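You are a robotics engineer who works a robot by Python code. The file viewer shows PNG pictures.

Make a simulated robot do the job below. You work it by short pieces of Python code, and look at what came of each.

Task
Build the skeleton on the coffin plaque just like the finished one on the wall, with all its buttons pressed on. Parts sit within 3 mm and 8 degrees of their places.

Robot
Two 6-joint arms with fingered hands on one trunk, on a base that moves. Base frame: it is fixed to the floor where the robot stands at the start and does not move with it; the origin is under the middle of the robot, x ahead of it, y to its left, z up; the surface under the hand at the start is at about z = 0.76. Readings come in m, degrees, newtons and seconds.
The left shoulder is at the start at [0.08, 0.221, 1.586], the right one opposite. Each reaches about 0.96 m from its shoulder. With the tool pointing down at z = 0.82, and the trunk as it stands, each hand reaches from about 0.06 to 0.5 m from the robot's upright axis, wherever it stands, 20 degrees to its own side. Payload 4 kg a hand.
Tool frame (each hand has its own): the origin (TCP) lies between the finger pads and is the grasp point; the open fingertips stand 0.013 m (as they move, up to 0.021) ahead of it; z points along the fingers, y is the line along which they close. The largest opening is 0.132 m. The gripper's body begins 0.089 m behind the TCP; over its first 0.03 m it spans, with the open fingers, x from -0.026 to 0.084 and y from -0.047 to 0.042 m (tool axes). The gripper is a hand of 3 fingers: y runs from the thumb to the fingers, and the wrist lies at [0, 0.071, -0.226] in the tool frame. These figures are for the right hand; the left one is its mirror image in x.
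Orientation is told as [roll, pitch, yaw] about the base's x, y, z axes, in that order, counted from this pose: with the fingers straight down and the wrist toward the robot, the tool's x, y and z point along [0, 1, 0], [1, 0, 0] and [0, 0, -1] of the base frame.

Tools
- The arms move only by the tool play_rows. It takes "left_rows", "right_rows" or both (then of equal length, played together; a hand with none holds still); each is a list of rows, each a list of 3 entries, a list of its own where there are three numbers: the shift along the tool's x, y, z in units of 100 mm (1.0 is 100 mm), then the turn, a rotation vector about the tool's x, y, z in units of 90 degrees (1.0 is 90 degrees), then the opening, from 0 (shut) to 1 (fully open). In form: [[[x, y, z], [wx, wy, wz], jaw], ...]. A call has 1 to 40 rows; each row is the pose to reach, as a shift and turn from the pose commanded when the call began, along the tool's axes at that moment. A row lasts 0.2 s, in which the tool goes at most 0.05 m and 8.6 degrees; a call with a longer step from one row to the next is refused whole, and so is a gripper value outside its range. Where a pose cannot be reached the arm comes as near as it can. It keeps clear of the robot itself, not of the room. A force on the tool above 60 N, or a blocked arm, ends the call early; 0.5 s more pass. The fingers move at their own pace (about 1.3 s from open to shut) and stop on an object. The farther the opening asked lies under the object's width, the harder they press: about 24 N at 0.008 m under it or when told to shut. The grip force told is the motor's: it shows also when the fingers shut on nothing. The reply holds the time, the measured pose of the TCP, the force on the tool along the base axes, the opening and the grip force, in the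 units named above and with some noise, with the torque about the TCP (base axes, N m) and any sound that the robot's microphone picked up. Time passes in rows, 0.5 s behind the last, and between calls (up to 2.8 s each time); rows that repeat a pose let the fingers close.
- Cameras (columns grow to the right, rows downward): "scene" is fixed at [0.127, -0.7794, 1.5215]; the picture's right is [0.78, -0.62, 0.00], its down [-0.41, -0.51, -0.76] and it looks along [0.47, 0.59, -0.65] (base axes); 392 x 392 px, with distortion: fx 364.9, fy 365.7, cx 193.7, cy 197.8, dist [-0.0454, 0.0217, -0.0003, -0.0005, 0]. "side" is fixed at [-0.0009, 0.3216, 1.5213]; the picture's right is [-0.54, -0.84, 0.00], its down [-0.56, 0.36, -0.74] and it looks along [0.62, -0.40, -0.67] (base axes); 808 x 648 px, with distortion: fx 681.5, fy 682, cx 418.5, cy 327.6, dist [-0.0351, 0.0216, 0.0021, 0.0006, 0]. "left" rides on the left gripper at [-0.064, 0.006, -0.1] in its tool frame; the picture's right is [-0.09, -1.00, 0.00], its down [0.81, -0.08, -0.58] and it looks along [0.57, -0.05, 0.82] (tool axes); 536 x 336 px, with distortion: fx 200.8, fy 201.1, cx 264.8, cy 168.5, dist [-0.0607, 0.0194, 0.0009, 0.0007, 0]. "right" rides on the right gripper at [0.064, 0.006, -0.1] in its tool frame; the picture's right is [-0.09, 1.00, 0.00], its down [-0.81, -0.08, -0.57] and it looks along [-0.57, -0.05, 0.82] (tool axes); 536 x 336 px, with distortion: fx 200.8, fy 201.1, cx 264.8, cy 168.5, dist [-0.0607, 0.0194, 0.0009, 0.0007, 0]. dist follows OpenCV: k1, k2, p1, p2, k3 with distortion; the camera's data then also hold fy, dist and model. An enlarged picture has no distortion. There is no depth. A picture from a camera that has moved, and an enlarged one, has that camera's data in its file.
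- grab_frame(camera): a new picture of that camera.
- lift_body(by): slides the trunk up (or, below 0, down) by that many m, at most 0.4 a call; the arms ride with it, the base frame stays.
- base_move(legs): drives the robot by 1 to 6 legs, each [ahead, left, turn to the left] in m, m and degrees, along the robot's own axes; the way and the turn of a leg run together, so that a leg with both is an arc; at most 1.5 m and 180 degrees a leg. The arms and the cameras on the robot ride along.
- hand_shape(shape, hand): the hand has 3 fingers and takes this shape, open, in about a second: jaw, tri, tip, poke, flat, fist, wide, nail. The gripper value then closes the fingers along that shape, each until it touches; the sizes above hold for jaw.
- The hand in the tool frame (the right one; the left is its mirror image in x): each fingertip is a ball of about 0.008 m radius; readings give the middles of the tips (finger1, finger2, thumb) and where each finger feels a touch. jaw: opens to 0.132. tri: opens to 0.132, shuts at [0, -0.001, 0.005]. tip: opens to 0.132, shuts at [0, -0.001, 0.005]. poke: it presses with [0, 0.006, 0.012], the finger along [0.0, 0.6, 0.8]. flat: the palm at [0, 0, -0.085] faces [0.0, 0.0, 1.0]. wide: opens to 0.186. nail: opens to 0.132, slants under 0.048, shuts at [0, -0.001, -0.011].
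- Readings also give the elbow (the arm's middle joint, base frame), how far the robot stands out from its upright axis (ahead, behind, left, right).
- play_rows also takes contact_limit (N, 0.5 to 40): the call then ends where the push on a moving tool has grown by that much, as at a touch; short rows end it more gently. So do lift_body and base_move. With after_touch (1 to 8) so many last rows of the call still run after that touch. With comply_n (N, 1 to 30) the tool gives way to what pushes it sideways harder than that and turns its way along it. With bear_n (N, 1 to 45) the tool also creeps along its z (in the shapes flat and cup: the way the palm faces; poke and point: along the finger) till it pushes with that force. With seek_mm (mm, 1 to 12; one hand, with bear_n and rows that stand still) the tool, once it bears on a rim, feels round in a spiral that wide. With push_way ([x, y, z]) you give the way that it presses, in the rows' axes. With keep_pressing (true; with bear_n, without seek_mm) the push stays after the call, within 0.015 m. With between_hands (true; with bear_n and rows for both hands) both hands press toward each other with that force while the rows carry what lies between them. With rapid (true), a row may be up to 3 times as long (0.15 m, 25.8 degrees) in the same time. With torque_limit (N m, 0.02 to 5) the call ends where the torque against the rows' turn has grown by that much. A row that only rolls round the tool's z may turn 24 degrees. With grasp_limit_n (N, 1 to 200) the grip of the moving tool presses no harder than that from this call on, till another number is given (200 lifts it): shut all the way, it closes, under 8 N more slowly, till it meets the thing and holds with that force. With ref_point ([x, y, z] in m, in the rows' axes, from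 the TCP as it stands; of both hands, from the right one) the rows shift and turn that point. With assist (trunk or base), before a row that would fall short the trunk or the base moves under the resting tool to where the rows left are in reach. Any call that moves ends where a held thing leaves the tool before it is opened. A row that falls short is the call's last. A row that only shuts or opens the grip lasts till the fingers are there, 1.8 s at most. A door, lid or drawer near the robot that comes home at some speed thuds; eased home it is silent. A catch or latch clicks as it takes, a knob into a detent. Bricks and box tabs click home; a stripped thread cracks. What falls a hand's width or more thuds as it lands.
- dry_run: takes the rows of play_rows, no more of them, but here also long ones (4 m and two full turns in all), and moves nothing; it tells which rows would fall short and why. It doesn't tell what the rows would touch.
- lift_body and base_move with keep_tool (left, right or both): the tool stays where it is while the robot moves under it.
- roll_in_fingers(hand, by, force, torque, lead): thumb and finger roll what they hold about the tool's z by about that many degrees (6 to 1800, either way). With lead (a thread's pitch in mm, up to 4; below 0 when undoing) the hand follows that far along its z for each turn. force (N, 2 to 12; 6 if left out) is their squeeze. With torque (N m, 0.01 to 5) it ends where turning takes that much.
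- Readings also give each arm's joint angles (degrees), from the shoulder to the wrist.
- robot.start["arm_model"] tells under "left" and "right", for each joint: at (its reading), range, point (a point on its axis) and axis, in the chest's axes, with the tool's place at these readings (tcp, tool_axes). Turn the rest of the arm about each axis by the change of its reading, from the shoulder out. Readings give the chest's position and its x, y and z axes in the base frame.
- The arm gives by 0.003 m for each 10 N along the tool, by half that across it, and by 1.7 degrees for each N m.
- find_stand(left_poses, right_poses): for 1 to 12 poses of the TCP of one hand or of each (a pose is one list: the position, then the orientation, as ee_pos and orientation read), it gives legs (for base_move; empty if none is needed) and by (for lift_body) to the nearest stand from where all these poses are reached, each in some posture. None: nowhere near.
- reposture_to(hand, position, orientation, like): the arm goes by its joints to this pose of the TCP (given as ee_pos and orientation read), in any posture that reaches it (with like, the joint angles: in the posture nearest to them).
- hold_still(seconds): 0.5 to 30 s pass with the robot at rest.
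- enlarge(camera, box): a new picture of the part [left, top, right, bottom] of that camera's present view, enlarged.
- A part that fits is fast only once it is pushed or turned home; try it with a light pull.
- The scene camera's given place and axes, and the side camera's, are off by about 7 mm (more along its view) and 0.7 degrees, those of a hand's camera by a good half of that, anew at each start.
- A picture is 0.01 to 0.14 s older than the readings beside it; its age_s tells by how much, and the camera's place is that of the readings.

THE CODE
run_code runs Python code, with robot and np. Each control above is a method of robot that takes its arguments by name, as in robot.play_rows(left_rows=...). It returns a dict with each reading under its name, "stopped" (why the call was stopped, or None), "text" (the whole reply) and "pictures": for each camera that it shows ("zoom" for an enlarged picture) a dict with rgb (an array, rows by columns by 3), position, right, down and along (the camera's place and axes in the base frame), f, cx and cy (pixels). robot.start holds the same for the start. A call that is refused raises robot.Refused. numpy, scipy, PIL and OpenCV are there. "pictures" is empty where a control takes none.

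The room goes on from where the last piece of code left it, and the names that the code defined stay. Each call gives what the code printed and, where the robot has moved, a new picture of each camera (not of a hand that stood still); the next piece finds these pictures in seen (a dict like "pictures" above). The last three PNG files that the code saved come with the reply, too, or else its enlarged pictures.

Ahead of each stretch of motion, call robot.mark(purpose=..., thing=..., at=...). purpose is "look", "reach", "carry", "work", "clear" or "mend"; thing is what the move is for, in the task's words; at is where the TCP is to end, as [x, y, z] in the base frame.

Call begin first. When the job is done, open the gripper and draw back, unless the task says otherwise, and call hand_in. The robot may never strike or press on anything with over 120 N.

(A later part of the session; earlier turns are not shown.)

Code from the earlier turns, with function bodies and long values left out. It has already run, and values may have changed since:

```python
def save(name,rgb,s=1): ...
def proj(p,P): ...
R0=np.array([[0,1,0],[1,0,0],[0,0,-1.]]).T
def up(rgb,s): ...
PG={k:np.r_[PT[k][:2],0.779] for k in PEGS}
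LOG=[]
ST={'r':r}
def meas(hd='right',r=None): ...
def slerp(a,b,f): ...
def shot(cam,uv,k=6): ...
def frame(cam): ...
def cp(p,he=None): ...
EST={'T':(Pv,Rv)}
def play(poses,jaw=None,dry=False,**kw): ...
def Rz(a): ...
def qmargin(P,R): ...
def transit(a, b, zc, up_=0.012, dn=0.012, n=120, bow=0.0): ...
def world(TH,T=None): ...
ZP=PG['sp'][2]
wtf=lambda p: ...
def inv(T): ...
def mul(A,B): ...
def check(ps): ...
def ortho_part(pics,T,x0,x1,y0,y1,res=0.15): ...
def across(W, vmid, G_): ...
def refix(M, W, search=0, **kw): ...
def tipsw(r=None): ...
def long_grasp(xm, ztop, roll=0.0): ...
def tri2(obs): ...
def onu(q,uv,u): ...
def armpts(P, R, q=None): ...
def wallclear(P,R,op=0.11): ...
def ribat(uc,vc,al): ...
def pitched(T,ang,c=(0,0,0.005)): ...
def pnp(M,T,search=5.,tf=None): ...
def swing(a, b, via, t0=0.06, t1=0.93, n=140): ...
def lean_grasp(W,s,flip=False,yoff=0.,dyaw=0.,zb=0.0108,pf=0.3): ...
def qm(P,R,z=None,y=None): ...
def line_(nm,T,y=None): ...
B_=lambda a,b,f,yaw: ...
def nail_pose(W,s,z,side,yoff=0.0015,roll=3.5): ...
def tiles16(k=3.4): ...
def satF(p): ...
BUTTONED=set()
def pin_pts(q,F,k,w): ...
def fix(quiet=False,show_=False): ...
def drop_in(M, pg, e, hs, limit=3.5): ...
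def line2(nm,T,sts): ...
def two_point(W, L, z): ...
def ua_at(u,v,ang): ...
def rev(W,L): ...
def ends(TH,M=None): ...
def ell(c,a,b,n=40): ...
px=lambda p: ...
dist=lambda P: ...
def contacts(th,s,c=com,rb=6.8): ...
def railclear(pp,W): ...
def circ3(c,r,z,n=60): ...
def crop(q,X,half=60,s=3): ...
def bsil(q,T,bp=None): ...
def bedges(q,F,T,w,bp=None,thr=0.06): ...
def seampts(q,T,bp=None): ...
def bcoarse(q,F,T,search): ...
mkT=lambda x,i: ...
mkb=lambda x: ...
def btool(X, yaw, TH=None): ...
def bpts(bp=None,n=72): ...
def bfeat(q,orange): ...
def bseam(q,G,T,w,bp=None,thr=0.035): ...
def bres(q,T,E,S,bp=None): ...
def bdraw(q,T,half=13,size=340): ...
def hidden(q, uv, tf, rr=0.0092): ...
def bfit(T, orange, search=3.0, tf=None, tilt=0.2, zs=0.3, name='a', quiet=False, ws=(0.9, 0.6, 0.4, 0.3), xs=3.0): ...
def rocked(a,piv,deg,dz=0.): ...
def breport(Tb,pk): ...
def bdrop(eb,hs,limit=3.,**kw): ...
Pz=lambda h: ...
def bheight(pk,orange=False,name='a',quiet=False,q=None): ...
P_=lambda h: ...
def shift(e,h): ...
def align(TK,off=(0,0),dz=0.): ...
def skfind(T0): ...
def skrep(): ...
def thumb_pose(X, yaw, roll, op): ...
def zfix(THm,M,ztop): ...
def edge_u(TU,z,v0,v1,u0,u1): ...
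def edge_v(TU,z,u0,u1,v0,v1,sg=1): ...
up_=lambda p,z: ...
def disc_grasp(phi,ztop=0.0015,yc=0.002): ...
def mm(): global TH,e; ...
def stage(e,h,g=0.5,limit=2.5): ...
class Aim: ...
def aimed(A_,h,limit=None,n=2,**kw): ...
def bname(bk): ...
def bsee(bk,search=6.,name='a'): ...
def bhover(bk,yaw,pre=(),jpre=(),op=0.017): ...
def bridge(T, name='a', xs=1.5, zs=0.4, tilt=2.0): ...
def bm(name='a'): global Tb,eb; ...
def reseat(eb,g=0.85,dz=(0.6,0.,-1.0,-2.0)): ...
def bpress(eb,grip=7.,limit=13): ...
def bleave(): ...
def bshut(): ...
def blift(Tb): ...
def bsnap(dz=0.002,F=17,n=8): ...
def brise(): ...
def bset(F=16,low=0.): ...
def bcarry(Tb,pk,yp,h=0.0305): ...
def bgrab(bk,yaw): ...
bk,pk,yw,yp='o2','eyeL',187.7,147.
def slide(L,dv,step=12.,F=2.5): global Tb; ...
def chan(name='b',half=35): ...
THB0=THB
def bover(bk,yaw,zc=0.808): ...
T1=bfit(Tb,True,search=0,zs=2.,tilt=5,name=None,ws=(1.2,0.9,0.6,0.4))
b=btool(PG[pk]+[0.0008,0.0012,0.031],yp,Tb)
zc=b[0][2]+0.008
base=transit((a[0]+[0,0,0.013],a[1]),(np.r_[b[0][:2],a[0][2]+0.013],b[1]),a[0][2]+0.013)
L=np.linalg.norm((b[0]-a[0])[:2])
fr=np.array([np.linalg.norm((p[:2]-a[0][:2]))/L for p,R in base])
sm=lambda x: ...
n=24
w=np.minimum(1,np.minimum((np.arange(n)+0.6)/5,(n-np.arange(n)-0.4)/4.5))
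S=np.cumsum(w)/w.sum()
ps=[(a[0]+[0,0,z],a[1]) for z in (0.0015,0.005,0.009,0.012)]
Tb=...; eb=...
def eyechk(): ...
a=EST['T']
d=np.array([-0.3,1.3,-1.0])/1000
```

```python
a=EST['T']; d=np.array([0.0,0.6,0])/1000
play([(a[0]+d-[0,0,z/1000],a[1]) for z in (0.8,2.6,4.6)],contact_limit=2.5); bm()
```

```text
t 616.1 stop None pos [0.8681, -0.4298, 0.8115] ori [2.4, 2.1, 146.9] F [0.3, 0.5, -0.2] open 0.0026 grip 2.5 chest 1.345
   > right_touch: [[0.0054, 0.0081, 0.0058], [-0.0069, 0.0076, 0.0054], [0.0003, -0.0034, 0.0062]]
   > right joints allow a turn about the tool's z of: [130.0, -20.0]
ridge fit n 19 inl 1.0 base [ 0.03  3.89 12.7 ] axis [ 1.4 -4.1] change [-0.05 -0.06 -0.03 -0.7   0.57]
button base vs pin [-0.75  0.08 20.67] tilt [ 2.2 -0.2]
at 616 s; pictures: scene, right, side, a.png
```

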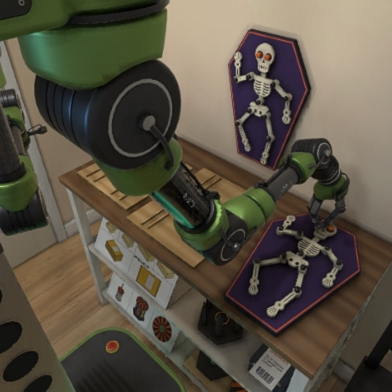

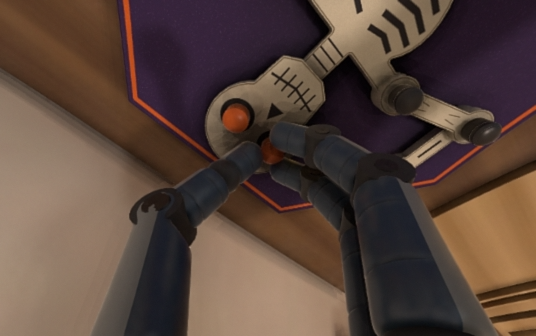

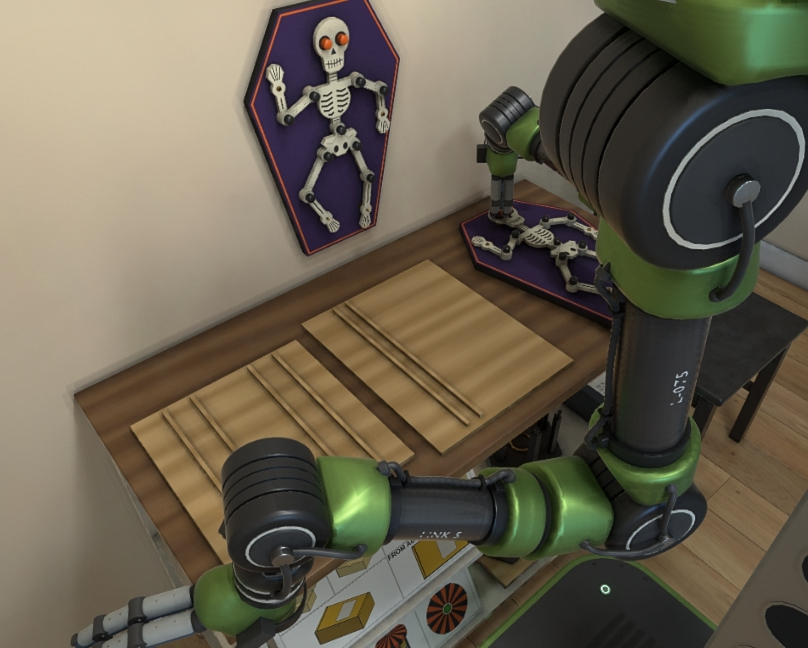

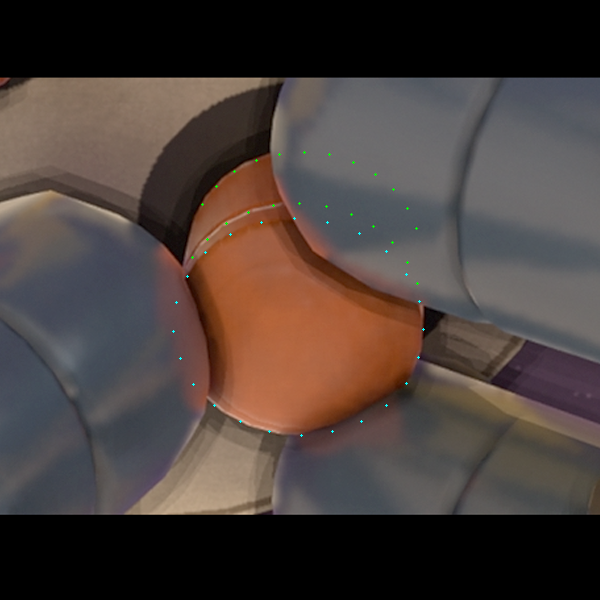

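```python
THB=THB0; sn=bset(); print(sn)
```

```text
t 618.0 stop None pos [0.8677, -0.4315, 0.8179] ori [0.1, -1.8, 147.0] F [0.8, 0.2, 0.0] open 0.0108 grip 0.2 chest 1.345
   > right joints allow a turn about the tool's z of: [120.0, -20.0]
eyeL button base height 17.9 side -0.2 score 0.088
hand off [-0.49  0.04 -0.78]
t 620.0 stop None pos [0.8695, -0.4307, 0.8151] ori [-0.1, -1.6, 147.0] F [-4.4, -0.5, 16.6] open 0.0 grip 4.5 chest 1.3443
   > left_mean force: [0.16, -0.11, -0.33]
   > right_mean force: [-3.0, -0.99, 13.61]
   > right_touch: [[0.0067, 0.0044, 0.0118], [-0.0062, 0.0035, 0.0096], [0.0009, -0.0024, 0.0083]]
   > right joints allow a turn about the tool's z of: [110.0, -20.0]
   > heard: snap
True
at 620 s; pictures: scene, right, side, c.png
```

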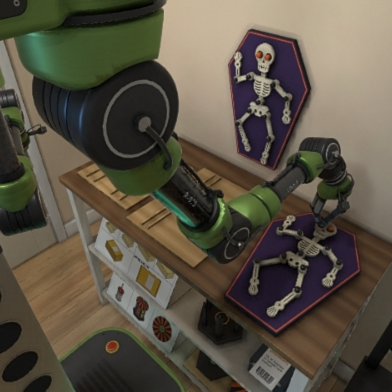

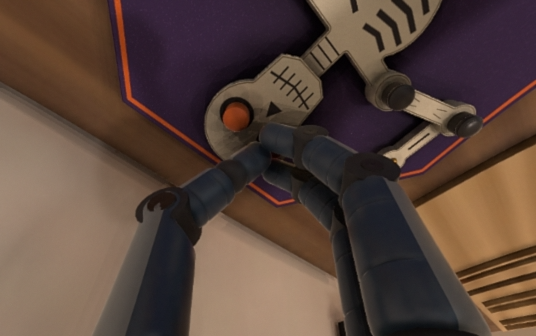

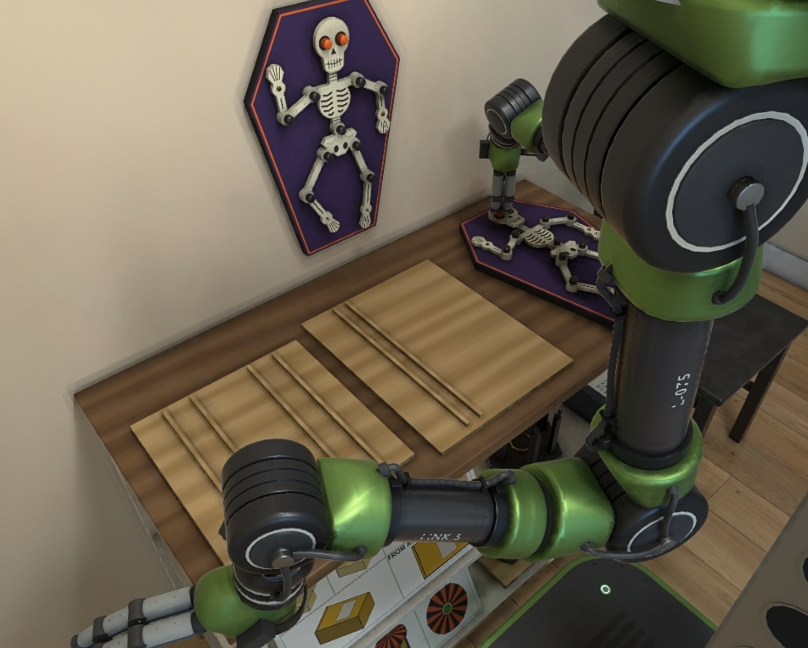

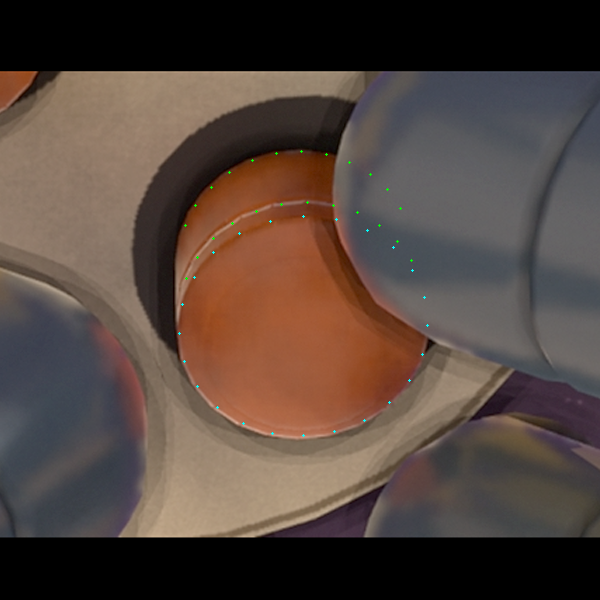

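```python
BUTTONED.add(pk); a=EST['T']; fin=(np.array([0.655,-0.50,0.935]),Rz(125)@R0); print(qmargin(*fin))
pre=[(a[0]-a[1][:,2]*z,a[1]) for z in (0.009,0.020,0.034)]
n=10; w=np.minimum(1,np.minimum((np.arange(n)+1)/2.5,(n-np.arange(n)-0.3)/2.5)); S=np.cumsum(w)/w.sum(); ps=list(pre)
for s in S:
    P,R=slerp(pre[-1],fin,s); P=np.r_[P[:2],pre[-1][0][2]+(fin[0][2]-pre[-1][0][2])*np.sin(np.pi/2*s)**0.8]; ps.append((P,R))
check(ps); robot.mark(purpose='clear',thing='skeleton',at=fin[0].tolist())
play(ps,jaw=[0.008,0.017,0.017]+[0.132]*n,grasp_limit_n=200); EST['T']=(meas()[0]-[0.0025,0,0],meas()[1]); fix(show_=True)
```

```text
14.01543263481436
rows 13 margin 14.0 end 14.0 max tilt 1.6 | every row is in reach
t 623.1 stop None pos [0.6576, -0.4995, 0.928] ori [0.4, -0.4, 124.8] F [0.4, 1.1, 0.3] open 0.1315 grip 0.0 chest 1.3442
   > right joints allow a turn about the tool's z of: [20.0, -30.0]
fix: lines [0, 1, 3] pegs ['anL'] parts ['faL', 'faR', 'pel', 'rib', 'shL', 'shR', 'sk', 'thL', 'thR', 'uaL', 'uaR'] med 0.15 sd [0.15 0.18 0.08] pose [ 0.6559 -0.4994  0.9282] [  0.34  -0.23 124.54] vs est [0.81 0.08 0.19]
at 623 s; pictures: scene, right, side, r.png
```

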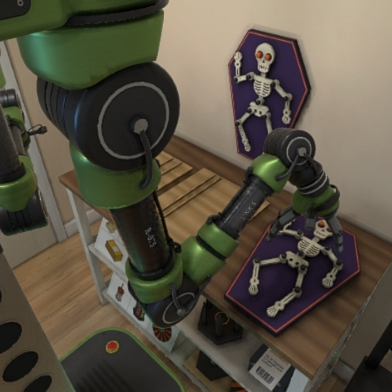

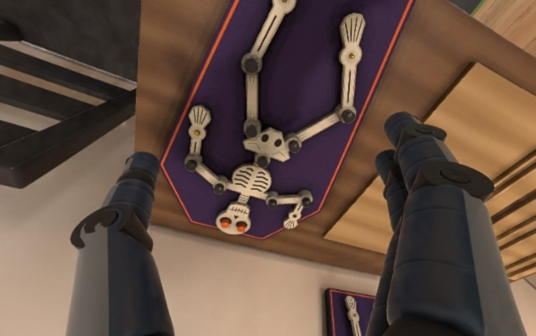

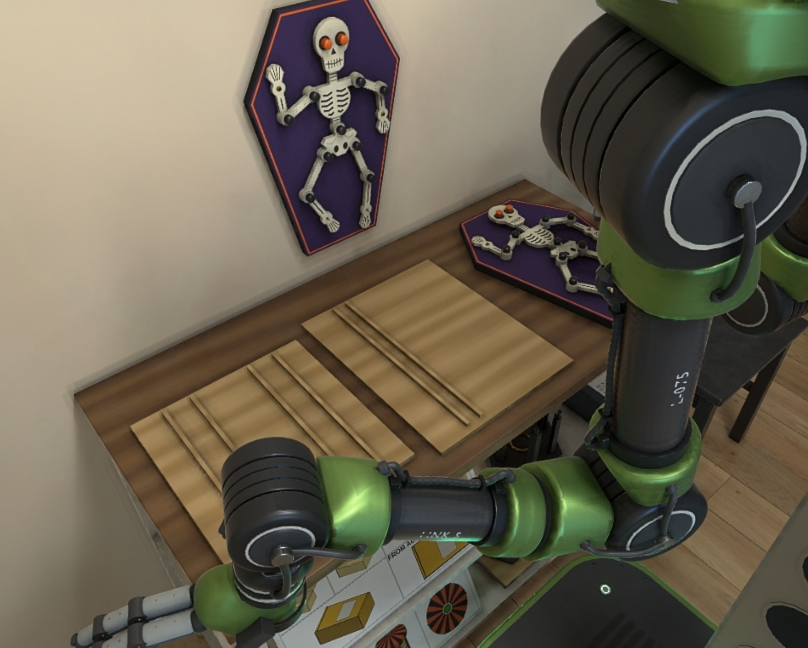

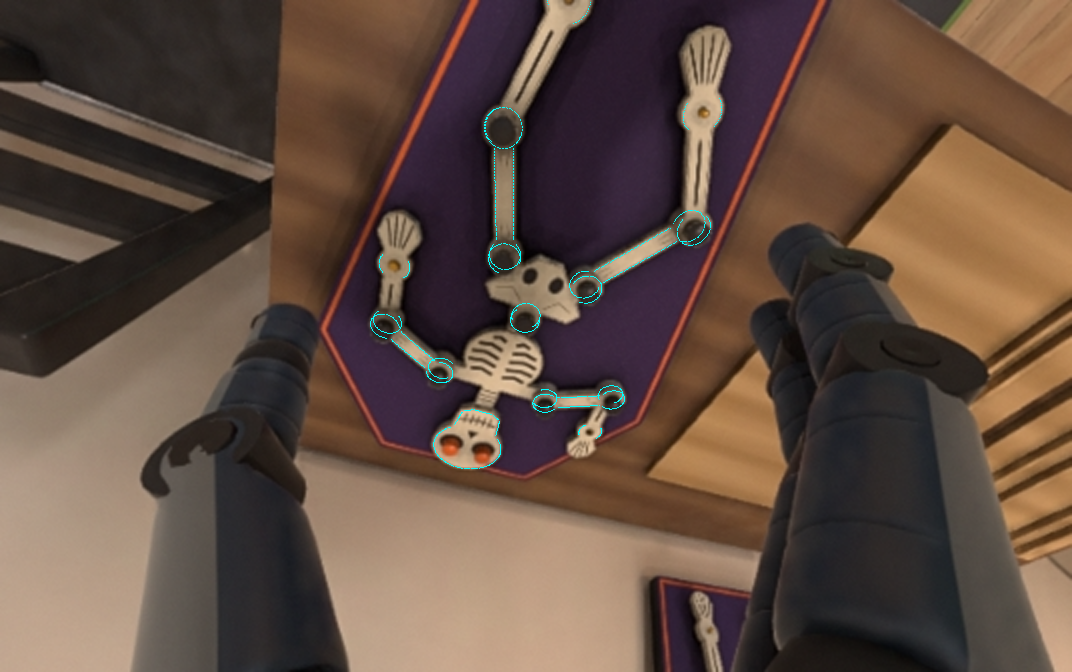

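```python
print('snaps',sum('heard: snap' in r['text'] for r in LOG),sorted(BUTTONED))
print({l for r in LOG for l in r['text'].split('\n') if l.startswith('heard')})
print('max force',max(np.linalg.norm(r['right_contact_force']) for r in LOG))
z1=robot.enlarge(camera='side',box=[235,0,415,144])['pictures']['zoom']['rgb']; z2=robot.enlarge(camera='side',box=[235,112,415,256])['pictures']['zoom']['rgb']
save('a',np.vstack([z1[:504],z2]))
pics=[wtf(p) for p in tiles16()]
o=ortho_part(pics,(np.r_[0,0,ZP+0.018],Rz(7.9)),455,850,-665,-440,0.35); save('b',np.rot90(o,1).copy())
hs={k:round(bheight(k,k.startswith('eye'),name=None,quiet=True)[0],1) for k in sorted(BUTTONED)}; print(hs)
sc=robot.enlarge(camera='scene',box=[200,20,380,340])['pictures']['zoom']['rgb']; save('c',up(sc,2))
```

```text
snaps 11 ['elL', 'elR', 'eyeL', 'eyeR', 'hipL', 'hipR', 'knL', 'knR', 'shL', 'shR', 'sp']
{'heard: snap'}
max force 17.90223449740283
{'elL': np.float64(18.2), 'elR': np.float64(18.3), 'eyeL': np.float64(18.1), 'eyeR': np.float64(18.2), 'hipL': np.float64(18.3), 'hipR': np.float64(18.2), 'knL': np.float64(18.4), 'knR': np.float64(25.2), 'shL': np.float64(18.3), 'shR': np.float64(18.3), 'sp': np.float64(18.2)}
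at 623 s; pictures: a.png, b.png, c.png
```

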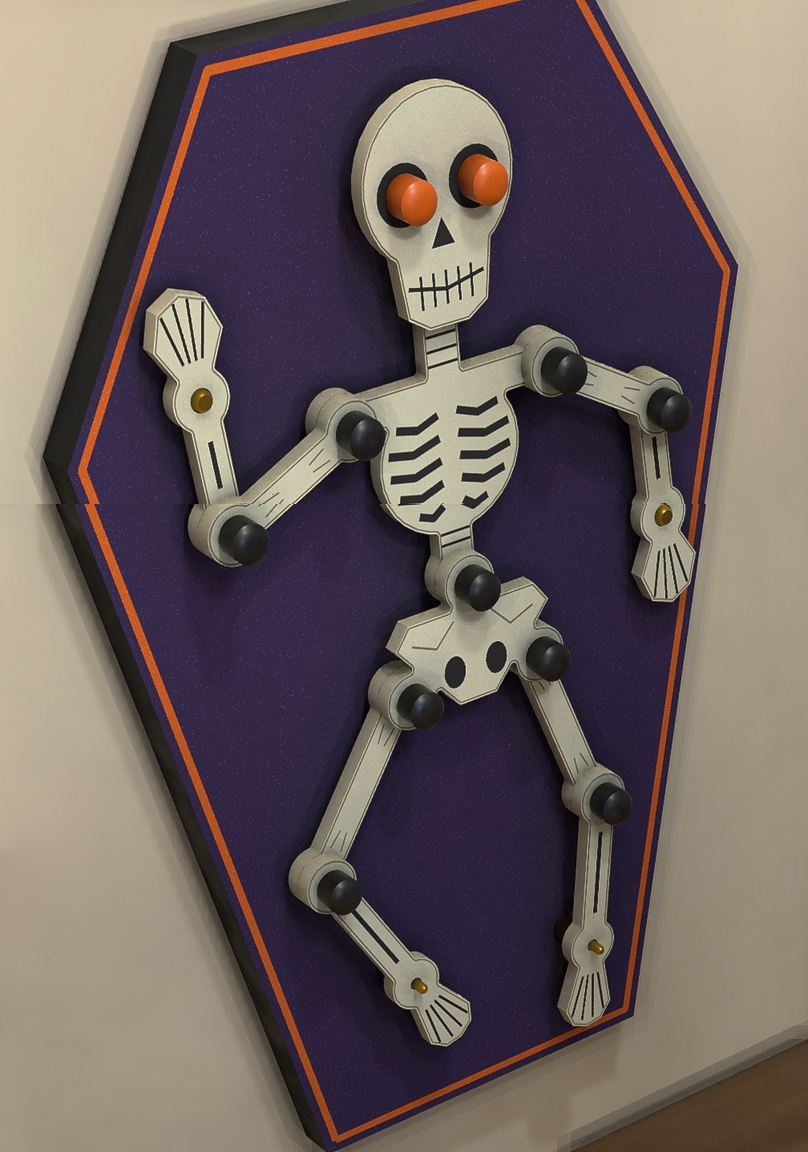

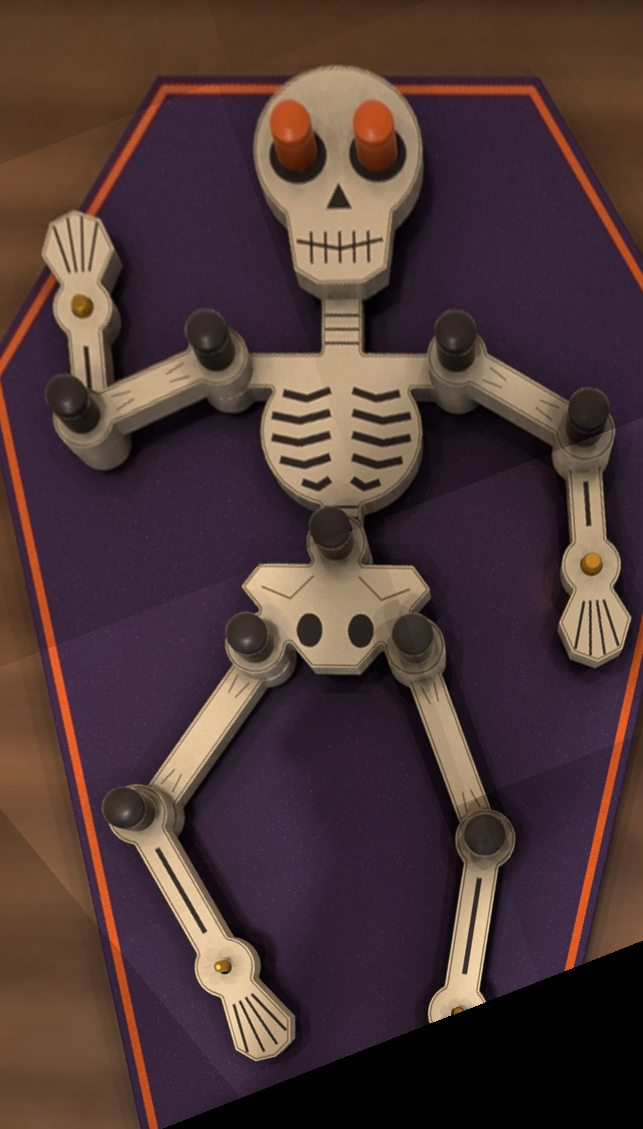

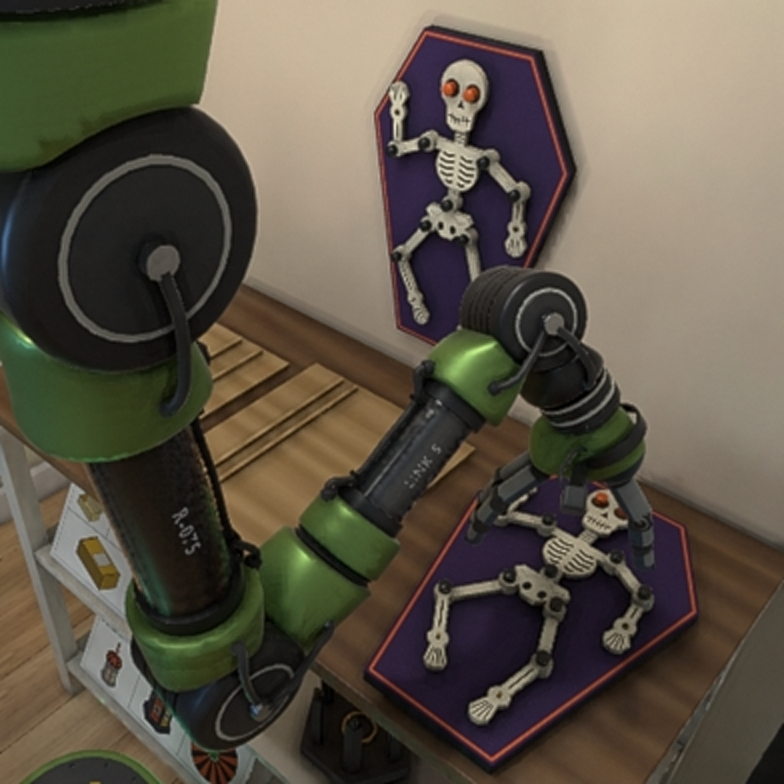

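```python
fq=wtf(frame('right')); q=wtf(shot('right',proj(fq,PG['knR']+[0,0,0.023])[0],k=8)); v=q['position']-PG['knR']; print('view from vertical',np.degrees(np.arctan2(np.hypot(*v[:2]),v[2])))
row=[bdraw(q,(PG['knR']+[0,0,h/1000],np.eye(3)),half=15,size=500) for h in (18.2,25.2)]
f=cp(frame('scene')); qs=cp(shot('scene',proj(f,PG['knR']+[0,0,0.023])[0],k=8))
row2=[bdraw(qs,(PG['knR']+[0,0,h/1000],np.eye(3)),half=25,size=500) for h in (18.2,25.2)]
save('a',np.vstack([np.hstack(row),np.hstack(row2)]))
```

```text
view from vertical 7.025121777235872
at 623 s; pictures: a.png
```

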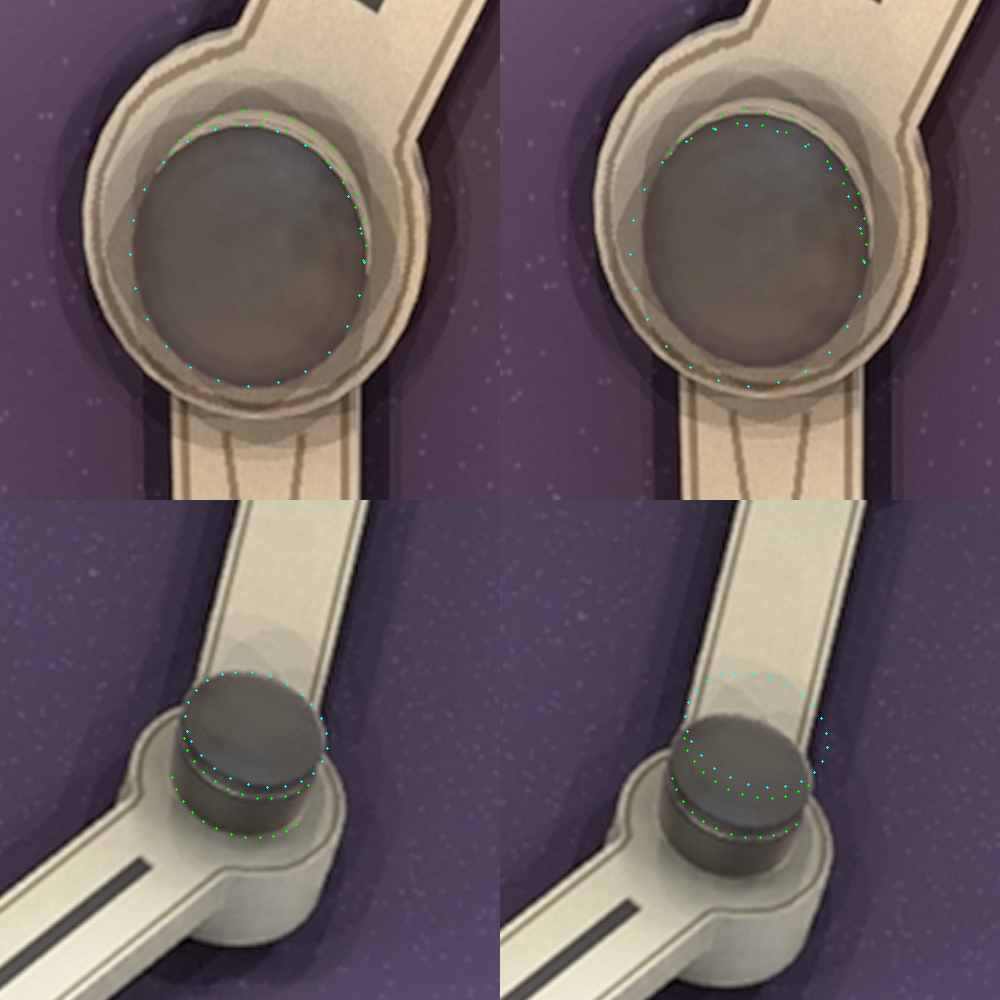

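Request:
hand_in()

```text
Handed in.
```

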